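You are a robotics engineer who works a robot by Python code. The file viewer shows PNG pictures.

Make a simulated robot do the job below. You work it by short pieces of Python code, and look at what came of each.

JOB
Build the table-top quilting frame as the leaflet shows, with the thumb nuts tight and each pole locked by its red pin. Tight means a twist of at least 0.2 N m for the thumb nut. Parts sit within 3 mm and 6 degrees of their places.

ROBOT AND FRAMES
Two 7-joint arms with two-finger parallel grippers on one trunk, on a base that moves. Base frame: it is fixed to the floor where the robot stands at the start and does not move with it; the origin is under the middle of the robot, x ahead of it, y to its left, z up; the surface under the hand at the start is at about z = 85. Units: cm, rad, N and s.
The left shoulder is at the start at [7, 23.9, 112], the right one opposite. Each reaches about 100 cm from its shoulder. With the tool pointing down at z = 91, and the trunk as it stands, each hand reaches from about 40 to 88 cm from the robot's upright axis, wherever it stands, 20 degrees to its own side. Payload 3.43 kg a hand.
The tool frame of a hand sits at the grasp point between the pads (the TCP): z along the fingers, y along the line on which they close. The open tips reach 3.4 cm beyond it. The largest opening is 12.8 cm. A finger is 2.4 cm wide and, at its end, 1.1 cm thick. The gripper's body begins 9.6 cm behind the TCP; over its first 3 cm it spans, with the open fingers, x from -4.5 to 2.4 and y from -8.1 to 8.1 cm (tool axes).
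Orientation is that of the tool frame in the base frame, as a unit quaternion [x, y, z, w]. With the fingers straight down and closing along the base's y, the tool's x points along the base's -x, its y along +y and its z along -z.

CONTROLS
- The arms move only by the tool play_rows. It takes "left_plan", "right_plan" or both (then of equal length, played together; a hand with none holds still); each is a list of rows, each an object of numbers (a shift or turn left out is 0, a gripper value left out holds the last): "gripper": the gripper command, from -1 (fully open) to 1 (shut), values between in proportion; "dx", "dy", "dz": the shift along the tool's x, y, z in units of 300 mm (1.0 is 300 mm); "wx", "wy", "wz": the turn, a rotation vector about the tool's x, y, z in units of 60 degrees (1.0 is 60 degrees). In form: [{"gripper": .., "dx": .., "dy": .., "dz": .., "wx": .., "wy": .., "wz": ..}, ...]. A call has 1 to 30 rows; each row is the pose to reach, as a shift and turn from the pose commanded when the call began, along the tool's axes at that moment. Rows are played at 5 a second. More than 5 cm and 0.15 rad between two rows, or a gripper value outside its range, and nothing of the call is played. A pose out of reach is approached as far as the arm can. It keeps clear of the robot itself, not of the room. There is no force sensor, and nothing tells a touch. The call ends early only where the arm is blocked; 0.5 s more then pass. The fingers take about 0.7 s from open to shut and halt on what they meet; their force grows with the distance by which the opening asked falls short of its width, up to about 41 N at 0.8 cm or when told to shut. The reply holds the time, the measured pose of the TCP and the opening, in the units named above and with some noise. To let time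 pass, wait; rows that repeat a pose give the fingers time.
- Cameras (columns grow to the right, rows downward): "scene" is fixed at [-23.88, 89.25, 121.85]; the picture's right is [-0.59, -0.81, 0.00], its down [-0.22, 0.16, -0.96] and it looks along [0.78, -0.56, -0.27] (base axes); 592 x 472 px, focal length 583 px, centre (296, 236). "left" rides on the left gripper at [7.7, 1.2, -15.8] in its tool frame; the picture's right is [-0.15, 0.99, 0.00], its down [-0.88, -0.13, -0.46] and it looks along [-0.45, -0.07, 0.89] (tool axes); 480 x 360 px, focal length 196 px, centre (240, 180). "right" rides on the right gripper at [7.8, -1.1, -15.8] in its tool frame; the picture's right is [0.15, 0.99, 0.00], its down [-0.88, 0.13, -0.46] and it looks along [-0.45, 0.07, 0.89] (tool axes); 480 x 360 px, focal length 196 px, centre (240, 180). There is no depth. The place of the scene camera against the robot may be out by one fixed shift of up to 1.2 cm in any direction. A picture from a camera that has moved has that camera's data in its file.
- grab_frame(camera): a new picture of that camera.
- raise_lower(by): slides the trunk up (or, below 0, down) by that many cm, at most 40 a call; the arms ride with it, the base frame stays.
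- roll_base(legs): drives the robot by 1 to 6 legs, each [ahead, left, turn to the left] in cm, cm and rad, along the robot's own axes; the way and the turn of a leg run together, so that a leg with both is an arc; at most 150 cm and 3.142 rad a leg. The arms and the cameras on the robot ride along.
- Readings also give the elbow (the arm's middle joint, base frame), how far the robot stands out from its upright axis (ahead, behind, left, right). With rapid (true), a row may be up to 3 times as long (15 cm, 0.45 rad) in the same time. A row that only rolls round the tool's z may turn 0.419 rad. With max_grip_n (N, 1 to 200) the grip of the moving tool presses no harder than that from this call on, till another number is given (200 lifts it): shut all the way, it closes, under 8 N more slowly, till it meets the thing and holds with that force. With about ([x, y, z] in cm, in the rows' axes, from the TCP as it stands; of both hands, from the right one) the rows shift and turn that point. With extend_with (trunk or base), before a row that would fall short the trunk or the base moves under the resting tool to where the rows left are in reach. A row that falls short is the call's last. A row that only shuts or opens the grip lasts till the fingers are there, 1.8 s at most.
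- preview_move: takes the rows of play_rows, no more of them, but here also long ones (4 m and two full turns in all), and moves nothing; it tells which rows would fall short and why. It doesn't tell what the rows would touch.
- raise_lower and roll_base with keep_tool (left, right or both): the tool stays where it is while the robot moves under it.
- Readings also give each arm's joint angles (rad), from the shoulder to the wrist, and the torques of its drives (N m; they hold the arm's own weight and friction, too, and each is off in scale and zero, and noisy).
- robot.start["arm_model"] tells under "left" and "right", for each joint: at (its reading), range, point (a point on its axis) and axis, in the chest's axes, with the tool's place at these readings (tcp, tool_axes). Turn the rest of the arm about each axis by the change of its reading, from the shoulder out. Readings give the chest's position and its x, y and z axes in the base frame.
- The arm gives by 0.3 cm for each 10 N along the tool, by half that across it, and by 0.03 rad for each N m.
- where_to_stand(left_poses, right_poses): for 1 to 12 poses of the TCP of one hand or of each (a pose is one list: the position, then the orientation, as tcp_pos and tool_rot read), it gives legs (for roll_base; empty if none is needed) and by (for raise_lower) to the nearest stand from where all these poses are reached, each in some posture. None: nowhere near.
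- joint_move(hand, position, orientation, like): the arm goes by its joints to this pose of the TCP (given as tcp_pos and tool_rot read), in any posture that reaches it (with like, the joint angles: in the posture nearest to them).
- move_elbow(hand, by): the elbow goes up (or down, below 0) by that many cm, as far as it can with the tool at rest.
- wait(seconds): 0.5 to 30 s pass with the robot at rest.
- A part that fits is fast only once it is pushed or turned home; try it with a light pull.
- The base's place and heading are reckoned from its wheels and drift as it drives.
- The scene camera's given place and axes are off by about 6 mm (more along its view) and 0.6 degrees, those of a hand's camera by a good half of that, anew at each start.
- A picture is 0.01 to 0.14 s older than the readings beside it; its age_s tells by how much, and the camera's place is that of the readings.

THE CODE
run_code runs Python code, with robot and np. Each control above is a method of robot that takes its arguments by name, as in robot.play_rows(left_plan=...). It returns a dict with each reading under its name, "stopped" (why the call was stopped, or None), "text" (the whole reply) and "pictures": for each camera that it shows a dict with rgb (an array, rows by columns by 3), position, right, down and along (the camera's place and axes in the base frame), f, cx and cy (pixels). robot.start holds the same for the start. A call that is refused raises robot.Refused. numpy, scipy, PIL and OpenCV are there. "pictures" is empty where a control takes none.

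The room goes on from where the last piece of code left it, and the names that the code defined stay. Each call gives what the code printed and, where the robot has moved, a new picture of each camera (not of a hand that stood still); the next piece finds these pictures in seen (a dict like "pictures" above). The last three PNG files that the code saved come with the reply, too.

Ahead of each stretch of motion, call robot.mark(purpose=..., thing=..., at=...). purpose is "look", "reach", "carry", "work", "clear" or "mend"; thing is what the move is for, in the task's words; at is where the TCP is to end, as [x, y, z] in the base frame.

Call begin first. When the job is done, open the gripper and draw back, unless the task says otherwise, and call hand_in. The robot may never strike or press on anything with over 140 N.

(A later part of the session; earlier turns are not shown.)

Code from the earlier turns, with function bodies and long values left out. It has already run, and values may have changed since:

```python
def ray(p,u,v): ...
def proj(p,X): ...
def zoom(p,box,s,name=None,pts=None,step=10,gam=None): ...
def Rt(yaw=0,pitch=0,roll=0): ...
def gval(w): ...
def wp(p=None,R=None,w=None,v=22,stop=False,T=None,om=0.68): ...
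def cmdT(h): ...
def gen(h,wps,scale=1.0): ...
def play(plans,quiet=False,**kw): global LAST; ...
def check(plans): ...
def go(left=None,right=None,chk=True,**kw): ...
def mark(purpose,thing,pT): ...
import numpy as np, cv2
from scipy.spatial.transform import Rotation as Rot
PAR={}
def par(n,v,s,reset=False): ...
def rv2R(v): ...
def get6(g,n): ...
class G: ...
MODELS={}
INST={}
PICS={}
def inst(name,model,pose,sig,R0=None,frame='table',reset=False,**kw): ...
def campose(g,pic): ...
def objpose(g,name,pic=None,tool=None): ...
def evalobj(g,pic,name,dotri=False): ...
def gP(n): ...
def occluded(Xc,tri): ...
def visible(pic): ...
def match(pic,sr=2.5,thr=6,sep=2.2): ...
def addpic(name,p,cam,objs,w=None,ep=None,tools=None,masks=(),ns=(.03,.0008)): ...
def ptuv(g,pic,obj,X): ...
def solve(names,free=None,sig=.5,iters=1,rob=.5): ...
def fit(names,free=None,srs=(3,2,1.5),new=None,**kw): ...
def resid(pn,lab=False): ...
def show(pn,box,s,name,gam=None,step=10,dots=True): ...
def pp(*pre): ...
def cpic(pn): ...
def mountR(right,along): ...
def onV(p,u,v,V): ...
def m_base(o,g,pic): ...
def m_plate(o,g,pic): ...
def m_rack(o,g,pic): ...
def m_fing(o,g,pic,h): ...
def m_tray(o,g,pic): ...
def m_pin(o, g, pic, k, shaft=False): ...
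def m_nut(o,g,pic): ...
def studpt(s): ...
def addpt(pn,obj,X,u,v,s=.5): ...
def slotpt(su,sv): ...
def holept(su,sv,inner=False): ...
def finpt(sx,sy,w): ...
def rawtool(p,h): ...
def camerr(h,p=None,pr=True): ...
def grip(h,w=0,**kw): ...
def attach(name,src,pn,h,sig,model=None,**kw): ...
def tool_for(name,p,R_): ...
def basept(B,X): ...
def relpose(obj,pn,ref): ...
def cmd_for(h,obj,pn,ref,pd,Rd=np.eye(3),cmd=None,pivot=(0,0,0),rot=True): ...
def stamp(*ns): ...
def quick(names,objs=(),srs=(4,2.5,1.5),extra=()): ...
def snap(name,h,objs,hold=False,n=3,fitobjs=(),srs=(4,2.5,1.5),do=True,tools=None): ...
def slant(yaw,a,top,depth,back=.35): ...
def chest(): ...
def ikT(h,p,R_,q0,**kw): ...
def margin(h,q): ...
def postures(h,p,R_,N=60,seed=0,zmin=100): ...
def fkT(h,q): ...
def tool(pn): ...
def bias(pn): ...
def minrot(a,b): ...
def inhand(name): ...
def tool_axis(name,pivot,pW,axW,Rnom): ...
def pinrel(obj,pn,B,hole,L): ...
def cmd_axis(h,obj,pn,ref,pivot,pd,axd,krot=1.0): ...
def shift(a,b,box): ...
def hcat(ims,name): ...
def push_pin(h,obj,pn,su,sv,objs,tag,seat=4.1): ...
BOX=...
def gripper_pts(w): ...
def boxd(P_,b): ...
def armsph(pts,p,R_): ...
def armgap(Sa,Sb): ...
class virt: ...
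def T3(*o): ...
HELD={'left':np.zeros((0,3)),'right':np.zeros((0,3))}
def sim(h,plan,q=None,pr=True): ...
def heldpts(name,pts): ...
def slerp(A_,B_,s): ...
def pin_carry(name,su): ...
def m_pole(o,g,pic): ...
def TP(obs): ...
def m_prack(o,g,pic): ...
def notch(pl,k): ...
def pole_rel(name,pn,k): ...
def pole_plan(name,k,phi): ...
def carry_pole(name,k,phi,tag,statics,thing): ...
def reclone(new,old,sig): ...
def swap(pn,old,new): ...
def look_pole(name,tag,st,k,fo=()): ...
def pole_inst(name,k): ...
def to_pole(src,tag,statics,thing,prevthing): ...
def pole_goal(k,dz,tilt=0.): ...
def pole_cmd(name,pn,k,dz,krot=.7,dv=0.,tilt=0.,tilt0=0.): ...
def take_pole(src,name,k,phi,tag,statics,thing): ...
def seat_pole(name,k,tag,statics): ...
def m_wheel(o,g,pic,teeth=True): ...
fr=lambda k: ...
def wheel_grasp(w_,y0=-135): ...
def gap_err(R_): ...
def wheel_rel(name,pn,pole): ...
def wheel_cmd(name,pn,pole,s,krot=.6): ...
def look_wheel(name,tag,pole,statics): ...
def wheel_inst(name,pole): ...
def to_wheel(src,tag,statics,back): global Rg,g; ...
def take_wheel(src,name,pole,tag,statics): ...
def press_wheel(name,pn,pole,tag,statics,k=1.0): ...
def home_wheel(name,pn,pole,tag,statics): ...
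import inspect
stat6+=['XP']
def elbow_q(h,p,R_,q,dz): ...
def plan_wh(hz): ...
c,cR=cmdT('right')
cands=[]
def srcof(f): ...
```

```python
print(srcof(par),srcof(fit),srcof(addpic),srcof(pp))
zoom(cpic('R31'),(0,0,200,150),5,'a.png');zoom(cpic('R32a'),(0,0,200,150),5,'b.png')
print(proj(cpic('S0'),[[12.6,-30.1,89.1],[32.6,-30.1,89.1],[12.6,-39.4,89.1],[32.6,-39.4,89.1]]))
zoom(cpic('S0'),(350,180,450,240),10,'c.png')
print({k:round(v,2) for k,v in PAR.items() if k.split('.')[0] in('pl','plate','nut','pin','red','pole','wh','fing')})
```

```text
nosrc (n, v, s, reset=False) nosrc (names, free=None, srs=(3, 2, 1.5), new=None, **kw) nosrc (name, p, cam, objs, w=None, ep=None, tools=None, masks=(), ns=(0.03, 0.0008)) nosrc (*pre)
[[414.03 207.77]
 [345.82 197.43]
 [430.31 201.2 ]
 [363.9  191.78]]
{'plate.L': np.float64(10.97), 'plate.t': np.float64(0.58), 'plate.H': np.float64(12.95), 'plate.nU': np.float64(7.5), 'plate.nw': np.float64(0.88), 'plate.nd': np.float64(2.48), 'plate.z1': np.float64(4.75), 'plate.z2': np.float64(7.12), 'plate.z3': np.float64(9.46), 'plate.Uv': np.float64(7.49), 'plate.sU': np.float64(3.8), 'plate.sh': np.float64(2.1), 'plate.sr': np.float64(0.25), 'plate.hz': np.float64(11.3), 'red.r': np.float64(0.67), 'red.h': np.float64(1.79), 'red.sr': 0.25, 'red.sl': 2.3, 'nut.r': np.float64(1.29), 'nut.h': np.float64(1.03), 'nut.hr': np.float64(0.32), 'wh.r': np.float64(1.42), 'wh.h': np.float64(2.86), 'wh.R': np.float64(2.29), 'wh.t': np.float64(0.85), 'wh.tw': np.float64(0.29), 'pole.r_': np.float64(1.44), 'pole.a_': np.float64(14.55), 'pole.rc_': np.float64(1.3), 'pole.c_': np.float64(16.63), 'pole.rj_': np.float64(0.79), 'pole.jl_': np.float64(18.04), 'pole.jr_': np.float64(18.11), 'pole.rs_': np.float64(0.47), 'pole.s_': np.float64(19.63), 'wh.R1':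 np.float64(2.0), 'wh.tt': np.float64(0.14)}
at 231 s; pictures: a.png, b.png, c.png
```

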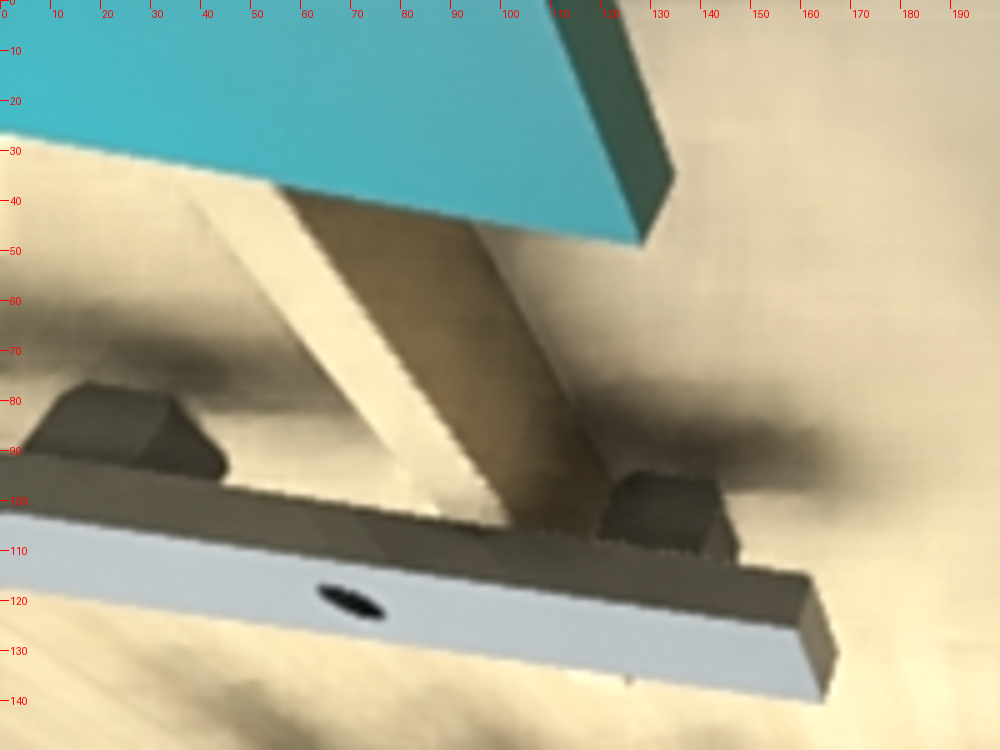

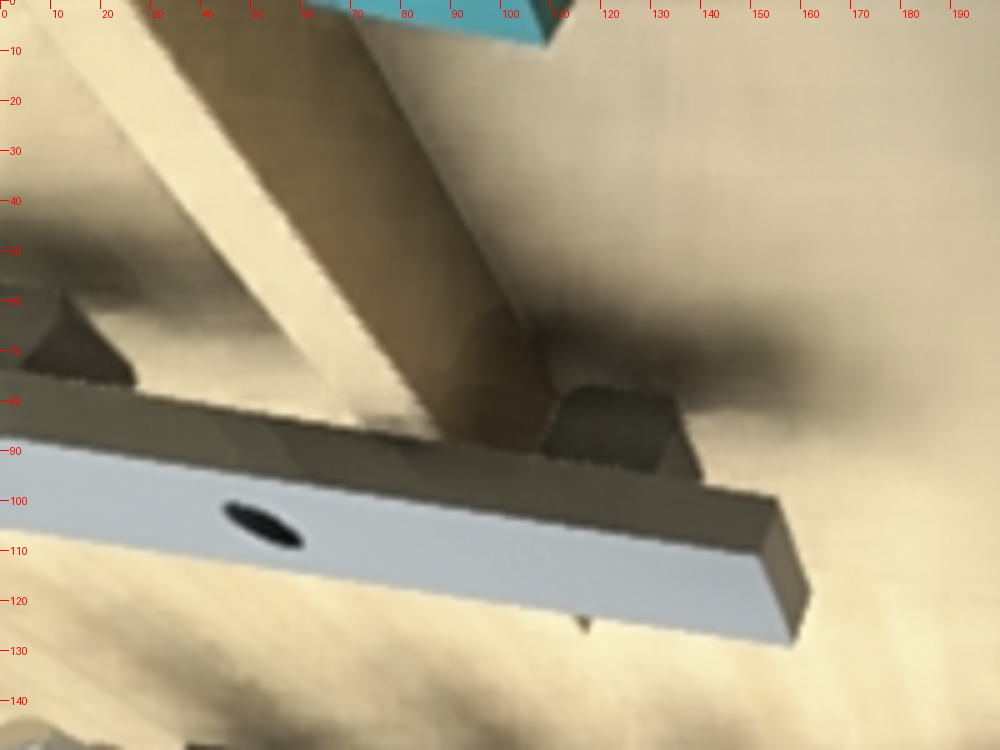

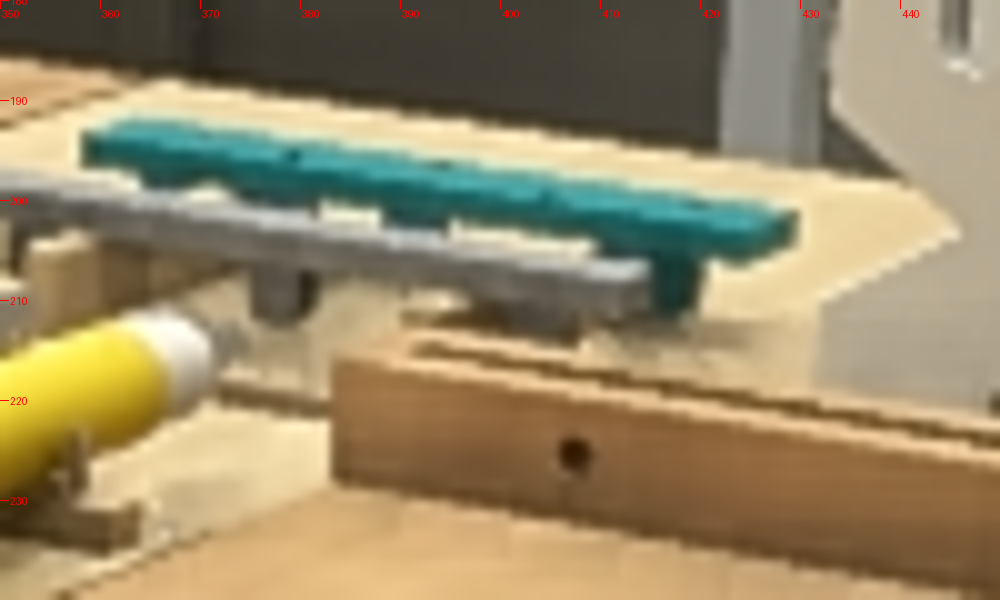

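```python
for k,v,s in[('L',10,.3),('t',1.0,.3),('gw',.85,.2),('ti',.88,.2),('to',2.3,.3),('hr',.4,.15),('hU',3.77,.2),('py',1.3,.3),('pr',.3,.12),('lw',.8,.15),('lt',.55,.15),('ld',1.6,.3),('lb',.6,.2),('nU',7.5,.05)]: par('cap.'+k,v,s,True)
def m_cap(o,g,pic,teal=False,lugs=True):
    L,t,hr,hU,nU=[g('cap.'+k) for k in('L','t','hr','hU','nU')]
    y0,y1=(-g('cap.to'),g('cap.ti')) if teal else (-g('cap.gw'),g('cap.gw'))
    o.box([-L,y0,-t],[L,y1,0],(20,4,2),'bar')
    for s in(-1,1): o.circle([s*hU,0,0],2,hr,10,'hole',1)
    if teal:
        for s in(-1,0,1): o.circle([s*nU,-g('cap.py'),0],2,g('cap.pr'),10,'phole',1)
    if lugs:
        lw,lt,ld,lb=[g('cap.'+k) for k in('lw','lt','ld','lb')]
        for s in(-1,0,1):
            top=[np.array([s*nU+a*lw,b*lt,-t]) for a,b in((-1,-1),(1,-1),(1,1),(-1,1))]
            bot=[np.array([s*nU+a*lb,b*lt,-t-ld]) for a,b in((-1,-1),(1,-1),(1,1),(-1,1))]
            for j in range(4):
                o.line(top[j],bot[j],2,'lug',.4);o.line(bot[j],bot[(j+1)%4],2,'lug',.4);o.quad(top[j],top[(j+1)%4],bot[(j+1)%4],bot[j])
MODELS['cap']=m_cap
inst('CT','cap',[22.6,-37.15,89.1,0,0,0],[.4,.4,.3,.003,.003,.02],reset=True,teal=True)
inst('CG','cap',[22.6,-30.15,89.1,0,0,0],[.4,.4,.3,.003,.003,.02],reset=True)
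cp_=['R1','R2','R9','R31','R32a','S0','R0']
for n in cp_:
    for o in('CT','CG'):
        if o not in PICS[n]['objs']: PICS[n]['objs'].append(o)
fit(cp_,free=lambda k:k.startswith(('CT.','CG.','cap.')),srs=(6,4,2.5,1.5))
for n in cp_: resid(n)
pp('CT','CG','cap')
show('R31',(0,0,200,150),5,'a.png');show('R9',(65,180,175,235),8,'b.png');show('S0',(335,180,440,225),10,'c.png')
```

```text
R1 B0:220/0.16 P1:124/0.18 P2:27/0.19 TR:126/0.18 nut1:37/0.14 nut2:34/0.29 nut3:33/0.38 nut4:26/0.25 wh1:58/0.54 wh2:44/0.16 wh3:45/0.20 red1:21/0.14 red2:23/0.19 red3:20/0.16 blk1:21/0.19 blk2:23/0.22 blk3:20/0.14 blk4:19/0.19 Fright:39/0.13 PY:72/0.29 PG:91/0.25 PP:86/0.20 CT:30/0.27 CG:8/0.38
R2 B0:181/0.20 P1:104/0.21 P2:63/0.13 TR:2/0.69 Fright:39/0.33 PY:57/0.44 CT:30/0.24 CG:33/0.17
R9 B0:102/0.14 PL:9/0.18 P2h:70/0.23 CT:35/0.33 CG:23/0.21
R31 B0:39/0.17 PR:7/0.55 KR1:20/0.27 K4:31/0.23 PY:70/0.37 PG:77/0.28 PP:68/0.19 CT:11/0.19 CG:69/0.18
R32a B0:43/0.19 PR:8/0.42 KR1:17/0.17 K4:26/0.26 PY:71/0.28 PG:74/0.30 PP:71/0.21 CT:2/0.08 CG:58/0.17
S0 B0:206/0.13 P1:65/0.29 P2:21/0.30 TR:146/0.11 nut1:39/0.26 nut2:40/0.29 nut3:34/0.35 nut4:37/0.20 wh1:68/0.66 wh2:50/0.18 wh3:50/0.19 red1:25/0.23 red2:25/0.19 red3:23/0.24 blk1:23/0.18 blk2:23/0.13 blk3:23/0.14 blk4:20/0.17 PY:83/0.18 PG:65/0.20 PP:72/0.23 CT:44/0.19 CG:43/0.18
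R0 B0:239/0.20 P1:99/0.20 P2:94/0.23 TR:126/0.15 nut1:38/0.15 nut2:38/0.24 nut3:36/0.25 nut4:29/0.28 wh1:65/0.59 wh2:66/0.21 wh3:51/0.15 red1:19/0.30 red2:23/0.25 red3:22/0.21 blk1:25/0.17 blk2:25/0.11 blk3:24/0.16 blk4:23/0.21 Fright:39/0.11 PY:88/0.39 PG:93/0.27 PP:68/0.16 CG:11/0.28
CT x=22.593(0.034) y=-37.047(0.058) z=89.236(0.021) a=-0.0002(0.003) b=0.0021(0.002) c=0.0050(0.004)
CG x=22.615(0.032) y=-30.084(0.022) z=89.238(0.015) a=0.0002(0.003) b=0.0015(0.002) c=0.0011(0.003)
cap L=9.957(0.031) t=0.960(0.012) gw=0.892(0.009) ti=0.915(0.058) to=2.098(0.070) hr=0.345(0.010) hU=3.725(0.036) py=1.359(0.068) pr=0.299(0.027) lw=0.785(0.095) lt=0.565(0.052) ld=1.629(0.064) lb=0.623(0.064) nU=7.451(0.033)
at 231 s; pictures: a.png, b.png, c.png
```

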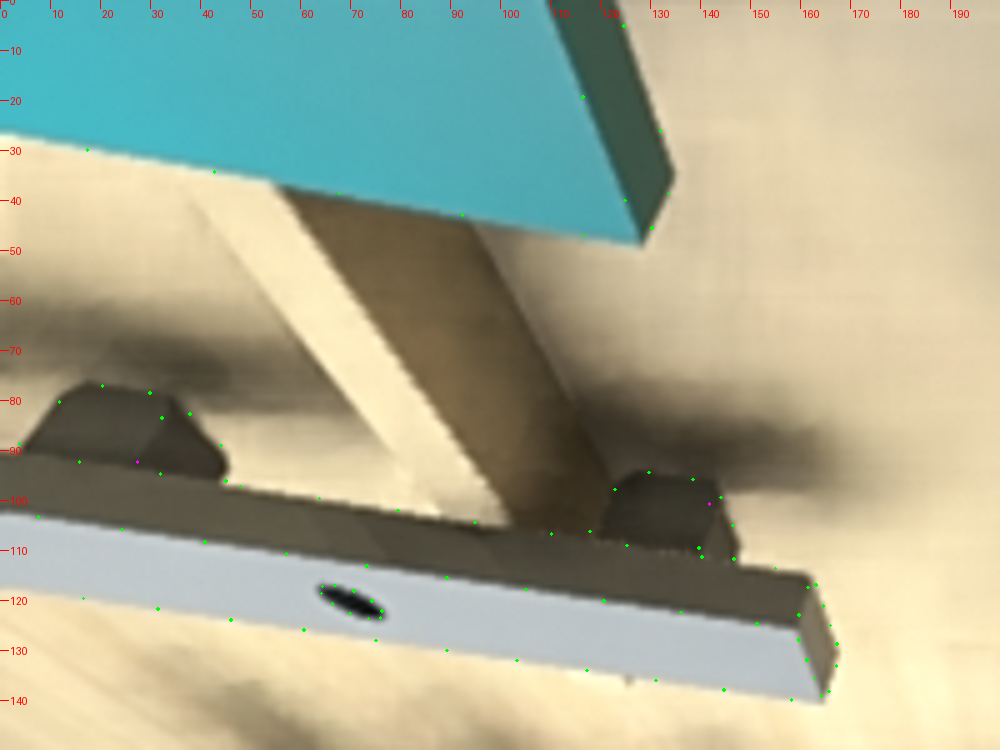

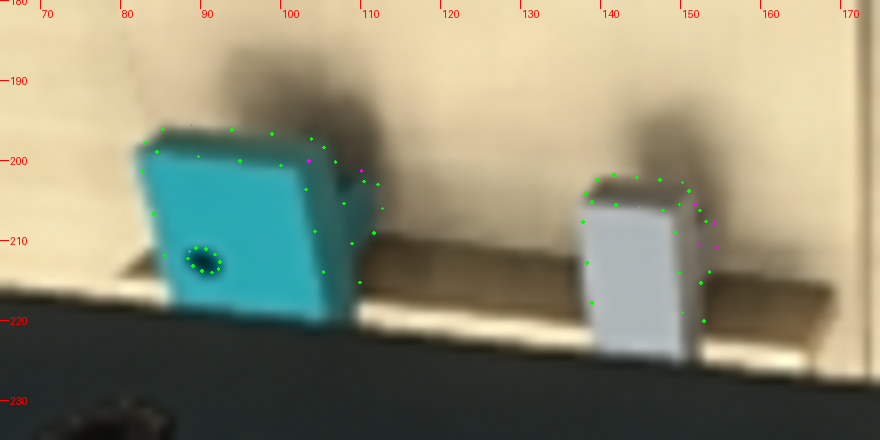

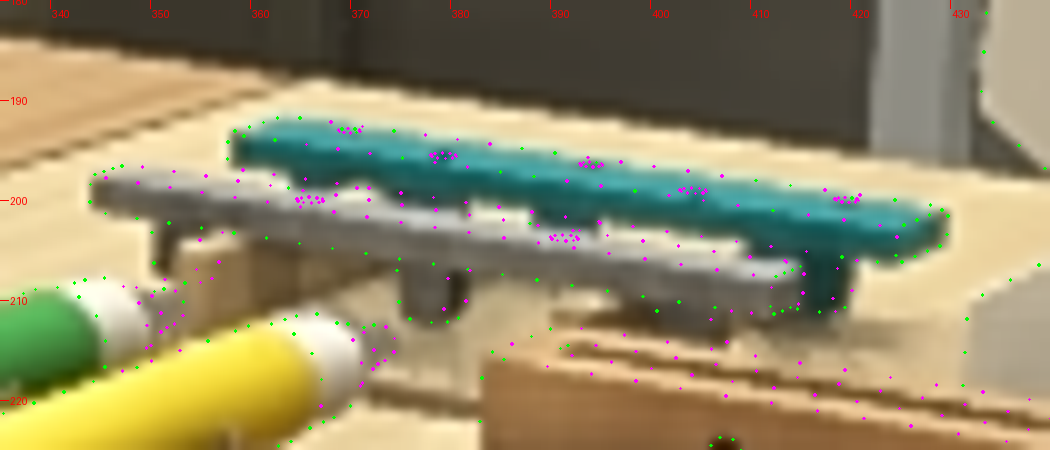

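```python
HELD['right']=np.zeros((0,3))
wheel_inst('XY','QY');stat6+=['XY']
BOX['XY']=([5.7,-20.6,95.2],[10.4,-17.5,99.8])
BOX.pop('caps');BOX['CT']=([12.6,-39.2,85],[32.6,-36.1,89.25]);BOX['CG']=([12.6,-31,85],[32.6,-29.2,89.25])
c,cR=cmdT('right')
pc,Rc=objpose(gP,'CT');g=pc+Rc@[0,-.6,0]+[0,0,3.4-1.12];Rg=Rt(np.degrees(PAR['CT.c']));e=np.array([-.2,0,.1]);print(g)
pre=[wp(c+[0,.55,0],T=.2,stop=True),wp(w=4.4,T=.25,stop=True),wp(c+[0,-2.5,.5],v=12)]
rest=[wp((13,-30,101),slerp(cR,Rg,.35),v=20),wp((20.5,-36.5,100),slerp(cR,Rg,.85),v=20),wp(g-e+[0,0,4],Rg,v=16),wp(g-e,v=7)]
plan=gen('right',pre+rest);q,S=sim('right',plan);check({'right':plan})
```

```text
[ 22.6  -37.65  91.52]
right 26 rows; margin (0.13, 7, 22) q end [ 1.67  1.26 -2.01  1.27 -1.44  1.26 -2.88] elbow [ -9. -43. 125.] {'fing-PR': (1.4, 1), 'fing-QY': (0.0, 0), 'fing-XY': (0.0, 0), 'fing-PRstud': (2.3, 3), 'fing-XP': (2.1, 4), 'fing-CT': (0.6, 24)}
at 231 s; pictures: scene
```

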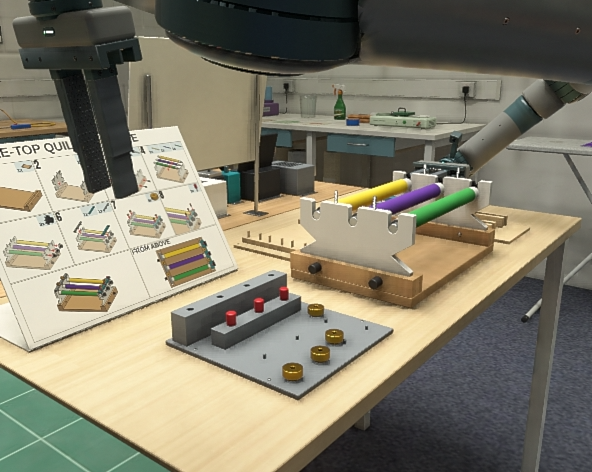

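```python
n0=len(gen('right',pre));sim('right',plan[n0-1:],None)
mark('clear','ratchet wheel',c+[0,-2.5,.5])
go(right=pre,chk=False,quiet=True)
snap('R58r','right',stat6,do=False)
plan=gen('right',rest);sim('right',plan);check({'right':plan})
mark('reach','teal cap bar',g);play({'right':plan})
snap('R58','right',['CT','CG','B0','PR5','PK'],fitobjs=['CT']);pp('CT');print(bias('R58'));tp,tR=tool('R58');pc,Rc=objpose(gP,'CT');print(tR.T@(pc-tp),Rot.from_matrix(tR.T@Rc).as_rotvec())
show('R58r',(60,90,300,230),4,'a.png');show('R58',(140,30,340,240),4,'b.png')
```

```text
right 20 rows; margin (0.13, 7, 16) q end [ 1.67  1.26 -2.    1.27 -1.44  1.26 -2.88] elbow [ -9. -43. 125.] {'fing-XP': (2.9, 0), 'fing-XY': (1.6, 0), 'fing-CT': (0.6, 18)}
right tool [  7.98 -25.45  97.85] err [-0.41 -0.05 -0.05] rot mrad [ 0.5 -0.4 -2.2]
right 20 rows; margin (0.13, 7, 16) q end [ 1.66  1.26 -1.99  1.27 -1.45  1.27 -2.87] elbow [ -9. -43. 125.] {'fing-QY': (2.9, 0), 'fing-XP': (2.8, 0), 'fing-XY': (1.5, 0), 'fing-CT': (0.6, 18)}
t 237.5 rows 20
right: at [ 22.73 -37.66  91.41] err [-0.07 -0.01 -0.01] rot [-1.  4. -2.] w 4.38 elbow [-10. -43. 125.]
    q [1.714, 1.262, -2.049, 1.278, -1.424, 1.258, -2.88] tq [13.73, -0.48, 13.4, 1.04, -0.16, -0.02, 0.18]
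right tool [ 22.77 -37.58  91.37] err [-0.02  0.06 -0.05] rot mrad [0.  2.7 0.2]
R58 CT:90/0.28 CG:53/0.16 B0:3/0.28 PK:37/0.05 Fright:39/0.20
CT x=22.601(0.019) y=-37.050(0.020) z=89.221(0.045) a=-0.0003(0.003) b=-0.0003(0.003) c=0.0001(0.002)
(array([-0.01,  0.08, -0.05]), array([0., 0., 0.]))
[0.17 0.52 2.15] [-0.01  3.14  0.  ]
at 238 s; pictures: scene, right, a.png, b.png
```

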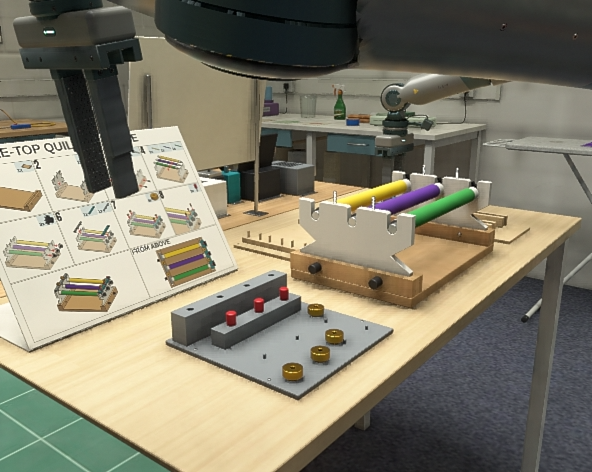

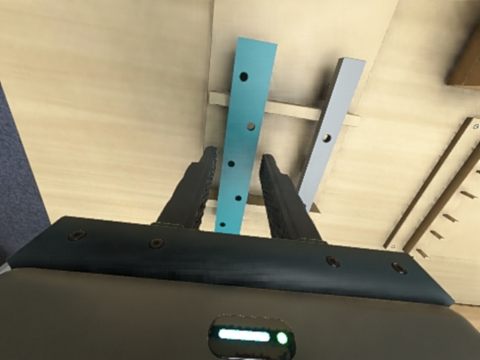

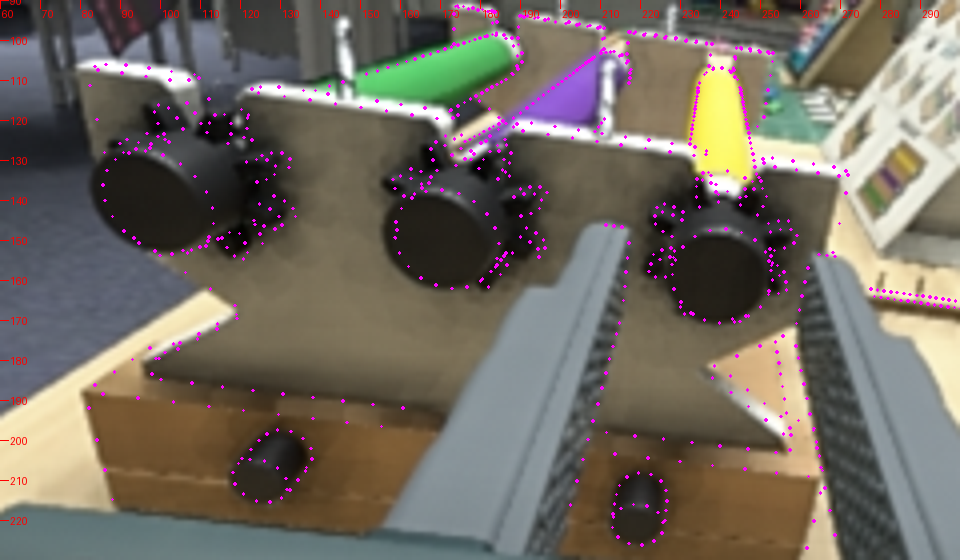

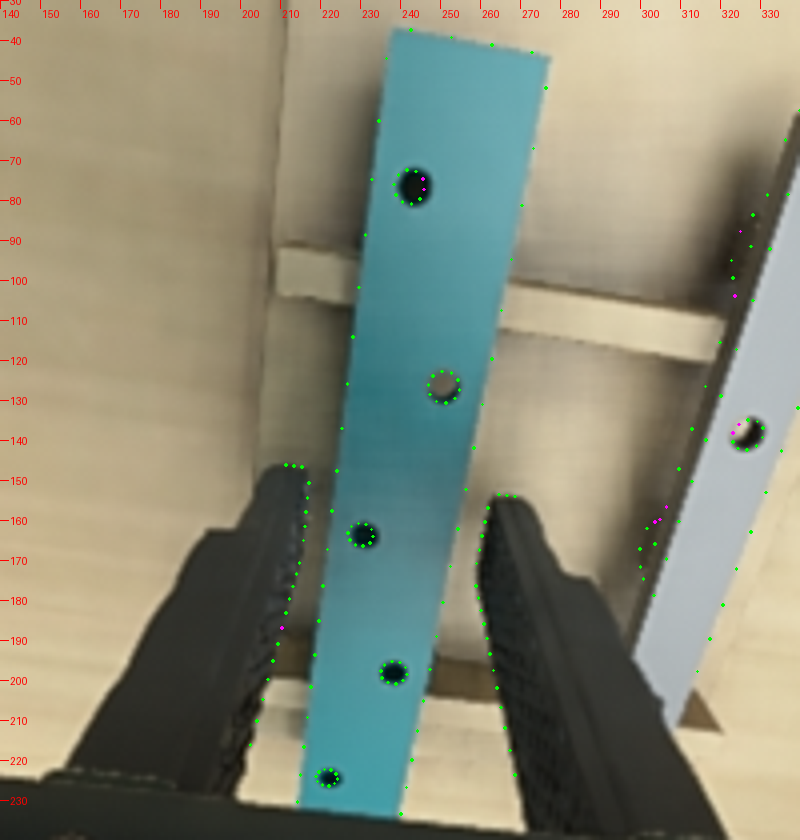

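```python
fit(cp_+['R58'],free=lambda k:k.startswith(('CT.','CG.','cap.','n.R58.')),srs=(2.5,1.5));pp('CT','CG','cap');resid('R58')
pp('PR5','PL5');print(INST['PR5']['frame'],INST['PR5']['R0'],objpose(gP,'PR5'),objpose(gP,'PL5'))
ims=[zoom(cpic('R58r'),(135,88,160,120),16),zoom(cpic('R58r'),(198,98,223,130),16),zoom(cpic('R55r'),(200,100,225,132),16),zoom(cpic('R55r'),(262,108,287,140),16)];hcat(ims,'a.png')
grip('right',0)
pic=snap('R59','right',['CG','B0','PK'],True)
attach('CTh','CT','R59','right',[.05,.1,.05,.01,.01,.01]);pic['objs'].append('CTh');quick(['R59'],['CTh'],srs=(2.5,1.5));pp('CTh')
```

```text
CT x=22.595(0.020) y=-37.061(0.021) z=89.245(0.018) a=-0.0003(0.003) b=0.0025(0.002) c=-0.0001(0.001)
CG x=22.615(0.020) y=-30.103(0.017) z=89.247(0.013) a=0.0004(0.003) b=0.0014(0.002) c=-0.0004(0.002)
cap L=9.965(0.018) t=0.957(0.011) gw=0.893(0.007) ti=0.879(0.020) to=2.100(0.020) hr=0.347(0.007) hU=3.739(0.017) py=1.251(0.021) pr=0.311(0.009) lw=0.796(0.089) lt=0.569(0.044) ld=1.630(0.057) lb=0.621(0.057) nU=7.470(0.019)
R58 CT:92/0.12 CG:53/0.15 B0:3/0.14 PK:37/0.05 Fright:39/0.20
PR5 x=0.073(0.026) y=-17.262(0.041) z=14.898(0.016) a=0.0062(0.005) b=0.0007(0.001) c=0.0003(0.002)
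PL5 x=-0.020(0.036) y=17.373(0.075) z=14.947(0.018) a=0.0025(0.008) b=-0.0011(0.002) c=0.0001(0.002)
B0 [[ 1. -0. -0.]
 [ 0.  1.  0.]
 [ 0. -0.  1.]] (array([  0.7 , -16.81, 100.07]), array([[ 1.  , -0.01,  0.  ],
       [ 0.01,  1.  , -0.01],
       [-0.  ,  0.01,  1.  ]])) (array([  0.32,  17.83, 100.12]), array([[ 1.  , -0.01, -0.  ],
       [ 0.01,  1.  ,  0.  ],
       [ 0.  , -0.  ,  1.  ]]))
t 238.3 rows 1
right: at [ 22.71 -37.66  91.44] err [-0.08 -0.02  0.02] rot [ 1.  6. -2.] w 2.9 elbow [-10. -43. 125.]
    q [1.714, 1.262, -2.047, 1.278, -1.424, 1.26, -2.88] tq [13.53, -0.29, 13.33, 1.92, -0.03, 0.18, 0.25]
right tool [ 22.76 -37.58  91.4 ] err [-0.04  0.07 -0.02] rot mrad [0.7 4.3 0.1]
R59 CG:63/0.10 B0:3/0.13 PK:44/0.09
R59 CG:63/0.10 B0:3/0.13 PK:44/0.09 CTh:88/0.13
CTh x=0.167(0.010) y=0.597(0.007) z=2.150(0.025) a=0.0015(0.010) b=0.0001(0.005) c=-0.0033(0.001)
at 238 s; pictures: scene, right, a.png
```

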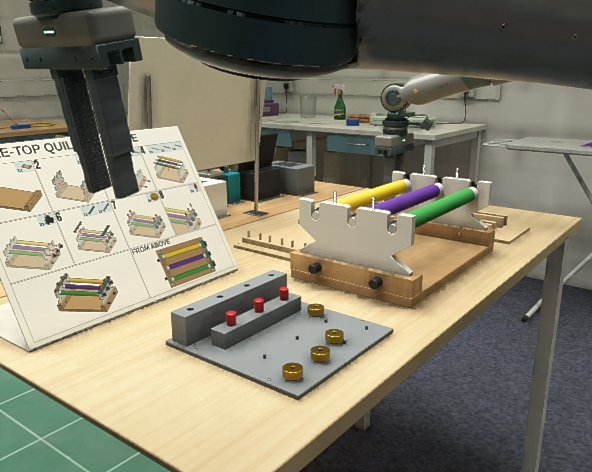

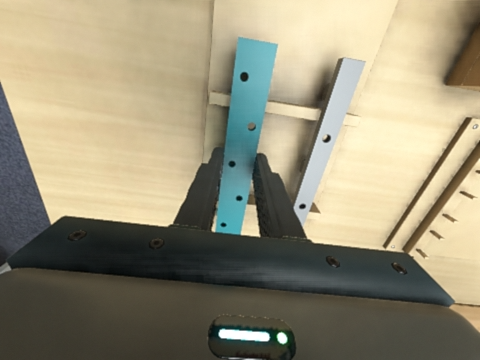

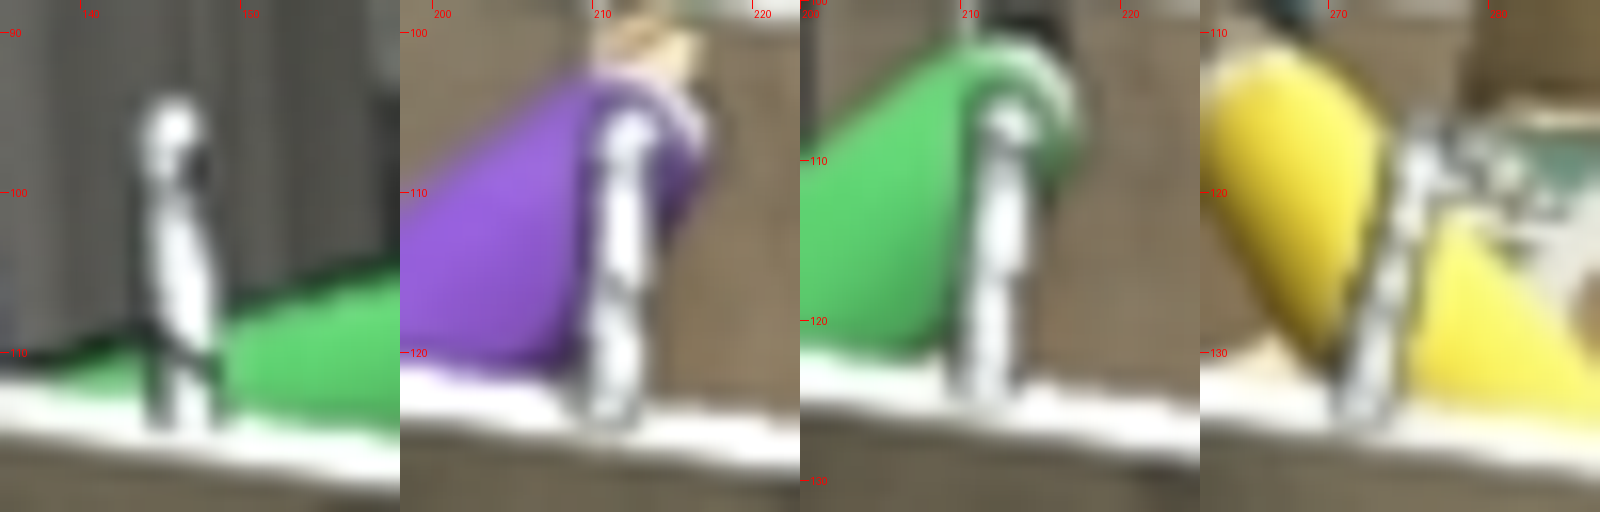

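```python
def onV(pn,u,v,V):
    o,d=ray(cpic(pn),u,v);return o+d*(V-o[1])/d[1]
for pn,uv in[('R58r',(145.8,94.2)),('R58r',(146.6,114.5)),('R58r',(212.2,104.4)),('R58r',(211.3,124.3)),('R55r',(212.8,105.6)),('R55r',(211.6,125.3))]: print(pn,onV(pn,*uv,-16.85))
HELD['right']=heldpts('CTh',[[x,y,z] for x in np.linspace(-10,10,11) for y in(-2.1,.9) for z in(-1,0)]+[[x+a,0,-2.6] for x in(-7.5,0,7.5) for a in(-.6,.6)])
pq,Rq=objpose(gP,'PR5');Rq=rv2R([0,0,.008])
tp,tR=tool_for('CTh',[0.66,-16.87,100.08+2.45+.55+1.0],Rq);e=np.array([-.15,.0,.08]);er=np.array([0,.003,-.001]);tp=tp-e;tR=rv2R(-er)@tR
c,cR=cmdT('right');print(tp)
plan=gen('right',[wp(c+[0,0,5],v=12),wp((17,-33,107),slerp(cR,tR,.5),v=22),wp(tp+[0.5,-2,3.5],tR,v=20),wp(tp,v=7)]);sim('right',plan);check({'right':plan+[(tp-[0,0,3.4],tR,0)]})
```

```text
R58r [ -3.27 -16.85 102.37]
R58r [ -3.33 -16.85 100.15]
R58r [  4.2  -16.85 102.36]
R58r [  4.27 -16.85 100.11]
R55r [ -3.15 -16.85 102.35]
R55r [ -3.11 -16.85 100.06]
[  0.99 -17.47 106.15]
right 15 rows; margin (0.13, 7, 0) q end [ 2.07  1.41 -1.94  2.31 -1.43  1.61 -1.99] elbow [-15. -47. 128.] {'held-table': (2.1, 0), 'fing-CT': (0.0, 0), 'held-CT': (0.0, 0), 'fing-PRstud': (0.5, 14), 'held-PRstud': (0.0, 13), 'held-PR': (1.3, 14), 'held-XG': (1.7, 14), 'held-XP': (1.7, 14), 'held-XY': (1.8, 14), 'fing-PR': (2.6, 14), 'held-QG': (2.4, 14), 'held-QP': (2.4, 14), 'held-QY': (2.4, 14), 'fing-XP': (2.9, 14)}
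at 238 s; pictures: scene
```

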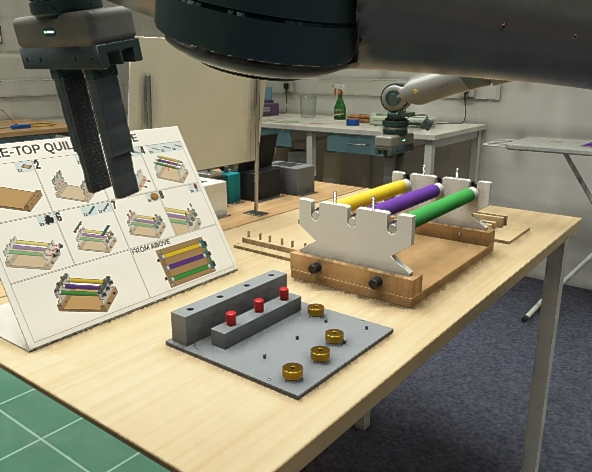

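```python
for k in('PRstud','PLstud','CT'): BOX.pop(k)
for nm,(u,v) in dict(sR1=(-3.1,-16.9),sR2=(4.4,-16.85),sL1=(-3.4,17.75),sL2=(4.1,17.8)).items(): BOX[nm]=([u-.3,v-.3,100],[u+.3,v+.3,102.4])
sim('right',plan)
mark('carry','teal cap bar',tp-[0,0,3]);play({'right':plan})
stat7=[s for s in stat6]
reclone('PR6','PR5',[.05,.2,.02,.015,.002,.002]);stat7[stat7.index('PR5')]='PR6'
snap('R60','right',stat7+['CTh'],True,fitobjs=['CTh','PR6']);pp('CTh','PR6','n.R60');print(bias('R60'))
p,R_=relpose('CTh','R60','PR6');print(p,Rot.from_matrix(R_).as_rotvec()*1000)
show('R60',(140,10,340,240),4,'a.png')
```

```text
right 15 rows; margin (0.13, 7, 0) q end [ 2.07  1.41 -1.94  2.31 -1.43  1.61 -1.99] elbow [-15. -47. 128.] {'held-table': (2.1, 0), 'held-sR1': (0.8, 14), 'held-sR2': (0.9, 14), 'held-PR': (1.3, 14), 'held-XG': (1.7, 14), 'held-XP': (1.7, 14), 'held-XY': (1.8, 14), 'fing-sR2': (1.9, 13), 'fing-PR': (2.6, 14), 'held-QG': (2.4, 14), 'held-QP': (2.4, 14), 'held-QY': (2.4, 14), 'fing-sR1': (2.6, 14), 'fing-XP': (2.9, 14)}
t 241.6 rows 15
right: at [  0.7  -17.48 106.14] err [-0.29 -0.01 -0.01] rot [2. 0. 0.] w 2.9 elbow [-16. -47. 128.]
    q [1.946, 1.44, -1.822, 2.318, -1.454, 1.621, -1.997] tq [8.35, -3.53, 12.3, 1.12, -0.19, -0.06, 0.21]
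right tool [  0.83 -17.51 106.2 ] err [-0.16 -0.03  0.05] rot mrad [ 0.4  0.2 -0.9]
R60 B0:72/0.24 PL5:27/0.62 PR6:4/0.30 KR1:5/0.19 PK:49/0.19 QG:50/0.19 QP:57/0.17 QY:61/0.21 XG:14/1.06 XP:9/1.03 CTh:86/0.18
CTh x=0.173(0.010) y=0.594(0.007) z=2.156(0.027) a=0.0023(0.010) b=0.0007(0.005) c=-0.0035(0.001)
PR6 x=0.031(0.026) y=-17.218(0.051) z=14.899(0.020) a=0.0010(0.015) b=0.0001(0.002) c=-0.0001(0.002)
n.R60 x=0.035(0.013) y=0.049(0.020) z=-0.007(0.027) a=0.0003(0.001) b=-0.0001(0.001) c=0.0005(0.000)
(array([-0.13,  0.01,  0.04]), array([ 0.,  0., -0.]))
[ 0.02 -0.06  3.97] [-7.46 -2.57 -0.15]
at 242 s; pictures: scene, right, a.png
```

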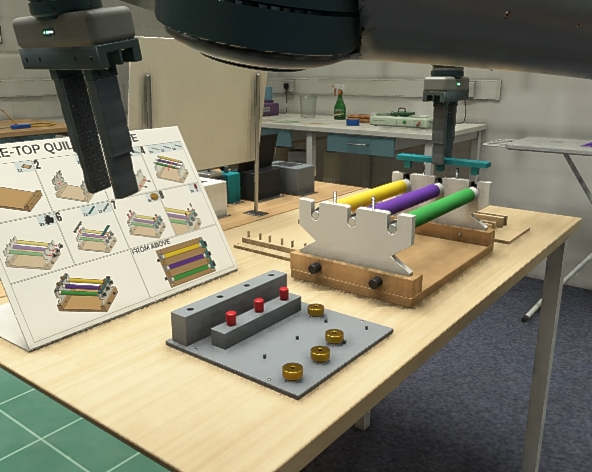

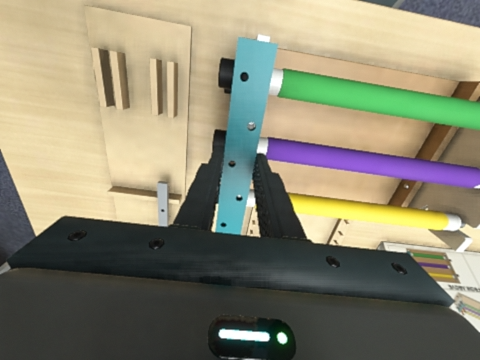

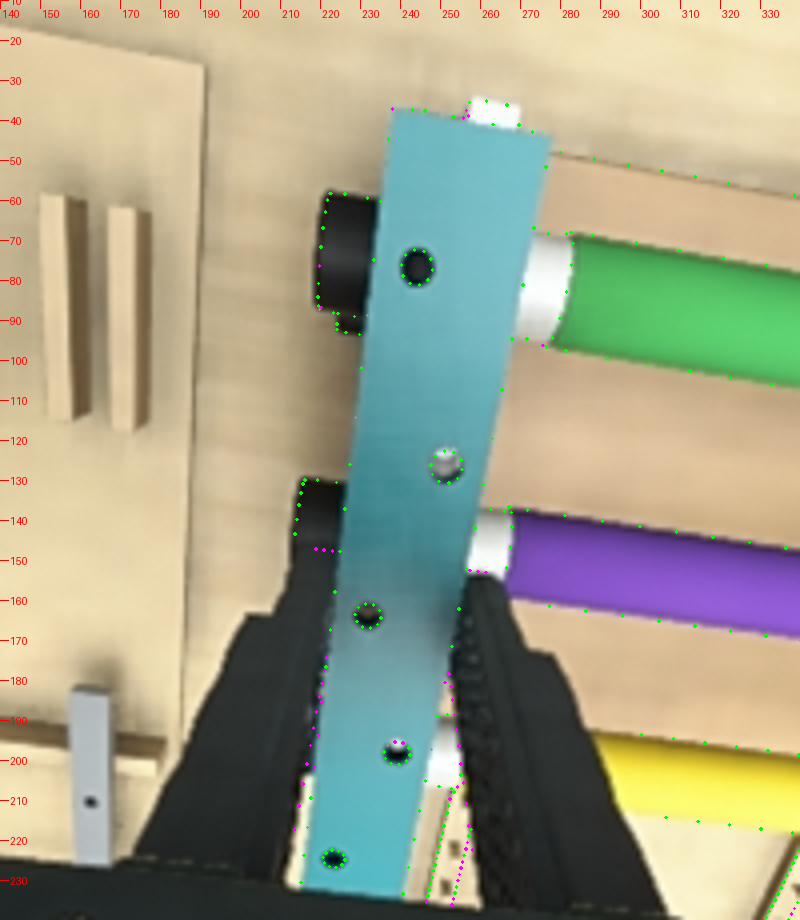

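```python
c,cR=cmdT('right')
mark('carry','teal cap bar',c-[0,0,3])
go(right=[wp(c+[-.01,.04,-1.45],rv2R([.002,.001,0])@cR,v=3)],chk=False)
snap('R61','right',stat7+['CTh'],True,fitobjs=['CTh','PR6']);pp('CTh','PR6');print(bias('R61'))
p,R_=relpose('CTh','R61','PR6');print(p,Rot.from_matrix(R_).as_rotvec()*1000)
show('R61',(200,10,320,240),4,'a.png',dots=False)
```

```text
t 242.9 rows 5
right: at [  0.76 -17.44 104.67] err [-0.22 -0.   -0.03] rot [ 2. -1.  0.] w 2.9 elbow [-16. -47. 128.]
    q [1.915, 1.442, -1.836, 2.323, -1.487, 1.592, -1.995] tq [9.26, -2.81, 12.7, 1.82, -0.31, 0.02, 0.21]
right tool [  0.88 -17.5  104.8 ] err [-0.1  -0.06  0.1 ] rot mrad [0.2 1.  0.1]
R61 B0:68/0.30 PL5:19/0.49 PR6:4/0.41 KR1:5/0.27 PK:40/0.19 QG:46/0.19 QP:53/0.16 QY:58/0.16 XG:9/0.68 XP:7/1.14 CTh:86/0.11
CTh x=0.165(0.010) y=0.594(0.007) z=2.156(0.026) a=0.0027(0.010) b=0.0018(0.005) c=-0.0036(0.001)
PR6 x=0.056(0.028) y=-17.232(0.049) z=14.899(0.020) a=0.0013(0.015) b=0.0000(0.002) c=-0.0000(0.002)
(array([-0.08, -0.02,  0.07]), array([-0.,  0., -0.]))
[ 0.04 -0.05  2.54] [-7.19 -0.33  0.16]
at 243 s; pictures: scene, right, a.png
```

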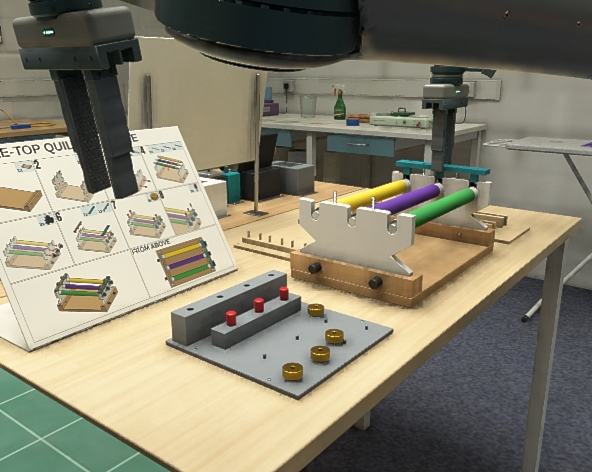

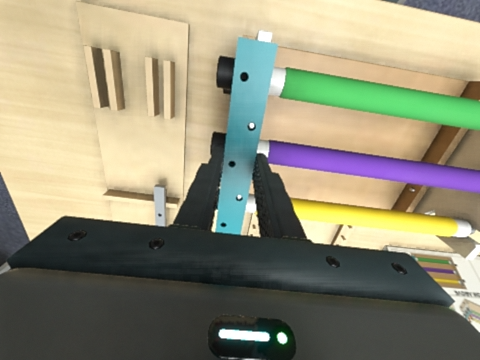

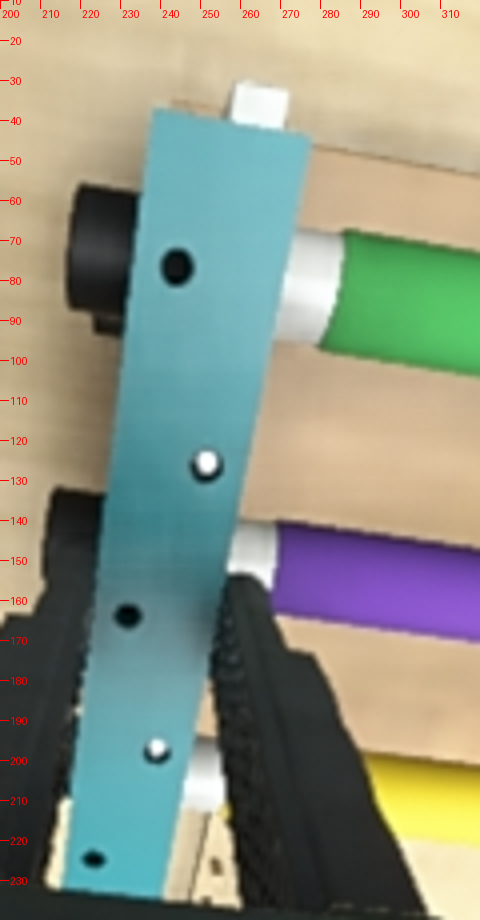

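```python
c,cR=cmdT('right')
go(right=[wp(c+[-.02,.02,-1.58-.4],v=3)],chk=False)
snap('R62','right',stat7+['CTh'],True,fitobjs=['CTh','PR6']);pp('CTh','PR6');print(bias('R62'))
p,R_=relpose('CTh','R62','PR6');print(p,Rot.from_matrix(R_).as_rotvec()*1000)
snap('S62','scene',stat7+['CTh','Fright'],do=True,tools={'right':'R62'})
show('S62',(380,150,510,215),8,'a.png')
```

```text
t 244.3 rows 6
right: at [  0.79 -17.49 103.38] err [-0.17 -0.07  0.66] rot [2. 1. 0.] w 2.9 elbow [-16. -48. 127.]
    q [1.88, 1.443, -1.848, 2.323, -1.52, 1.56, -1.997] tq [5.32, -1.32, 8.8, 2.68, -0.45, -0.08, 0.05]
right tool [  0.87 -17.31 103.27] err [-0.09  0.1   0.55] rot mrad [-0.1  0.7  1.4]
R62 B0:78/0.22 PL5:9/0.64 PR6:5/0.21 KR1:5/0.30 PK:33/0.41 QG:43/0.24 QP:46/0.21 QY:48/0.27 XG:13/0.68 XP:10/0.83 XY:1/0.05 CTh:84/0.12
CTh x=0.165(0.011) y=0.592(0.007) z=2.146(0.027) a=0.0010(0.010) b=0.0029(0.005) c=-0.0043(0.001)
PR6 x=0.040(0.023) y=-17.161(0.043) z=14.899(0.020) a=0.0052(0.014) b=0.0001(0.002) c=-0.0001(0.002)
(array([-0.13,  0.1 ,  0.62]), array([ 0.,  0., -0.]))
[-0.01  0.01  1.13] [-8.89  2.14  1.01]
S62 B0:134/0.15 PL5:81/0.39 PR6:38/0.22 TR:156/0.08 nut1:39/0.25 nut2:42/0.26 nut3:40/0.39 nut4:37/0.17 red1:25/0.23 red2:25/0.23 red3:23/0.25 KL1:25/0.15 KL2:25/0.12 PK:46/0.11 QG:73/0.14 QP:51/0.27 QY:40/0.25 CTh:55/0.53
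at 244 s; pictures: scene, right, a.png
```

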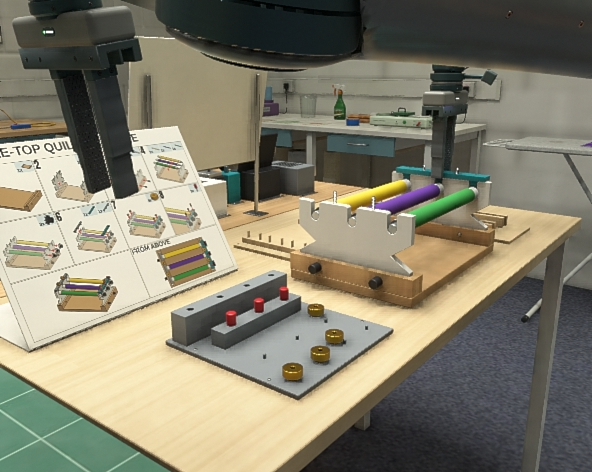

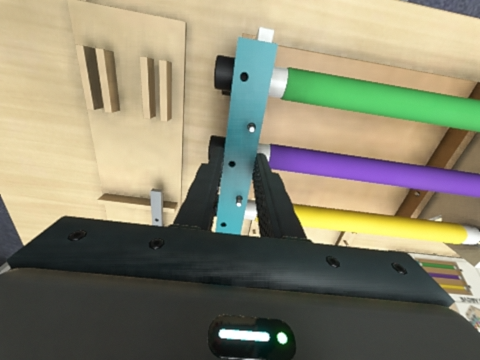

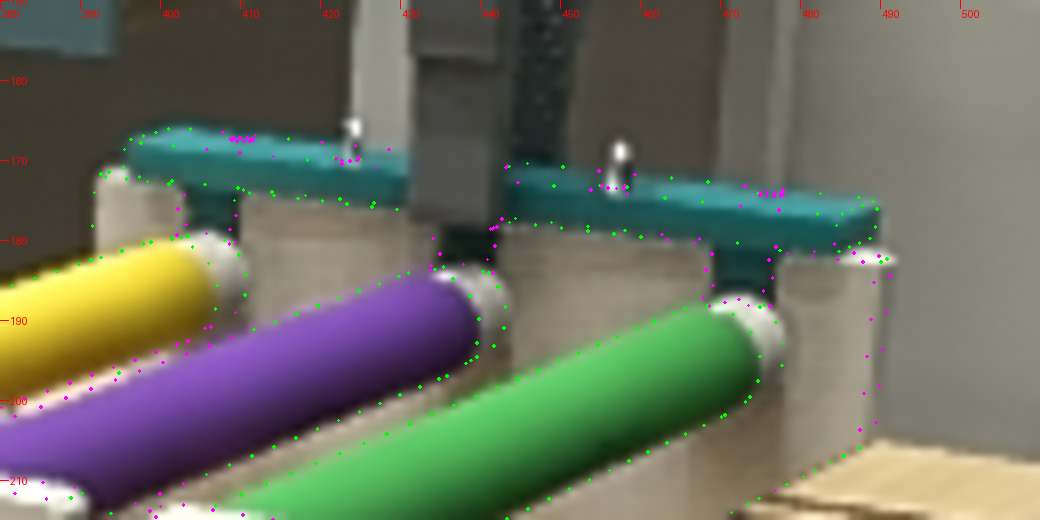

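```python
inst('CTs','cap',[0,0,1.05,0,0,0],[.03,.03,.2,.005,.01,.003],frame='PR6',reset=True,teal=True)
PICS['S62']['objs'].remove('CTh');PICS['S62']['objs'].append('CTs')
reclone('PL6','PL5',[.05,.2,.02,.015,.002,.002]);PICS['S62']['objs'][PICS['S62']['objs'].index('PL5')]='PL6'
quick(['S62'],['CTs','PL6'],srs=(2.5,1.5));pp('CTs','PL6')
show('S62',(385,158,500,200),12,'a.png');show('S62',(440,160,500,200),20,'b.png',gam=.6,dots=False)
show('R62',(225,15,295,100),10,'c.png',gam=.7,dots=False)
```

```text
S62 B0:134/0.15 PL6:82/0.23 PR6:40/0.19 TR:156/0.08 nut1:39/0.25 nut2:42/0.26 nut3:40/0.39 nut4:37/0.17 red1:25/0.23 red2:25/0.23 red3:23/0.25 KL1:25/0.15 KL2:25/0.12 PK:46/0.11 QG:72/0.14 QP:52/0.28 QY:43/0.26 CTs:60/0.22
CTs x=-0.026(0.026) y=-0.010(0.029) z=1.039(0.019) a=-0.0012(0.005) b=-0.0016(0.003) c=0.0002(0.003)
PL6 x=-0.020(0.034) y=17.507(0.066) z=14.944(0.018) a=-0.0163(0.008) b=0.0014(0.002) c=0.0003(0.002)
at 244 s; pictures: a.png, b.png, c.png
```

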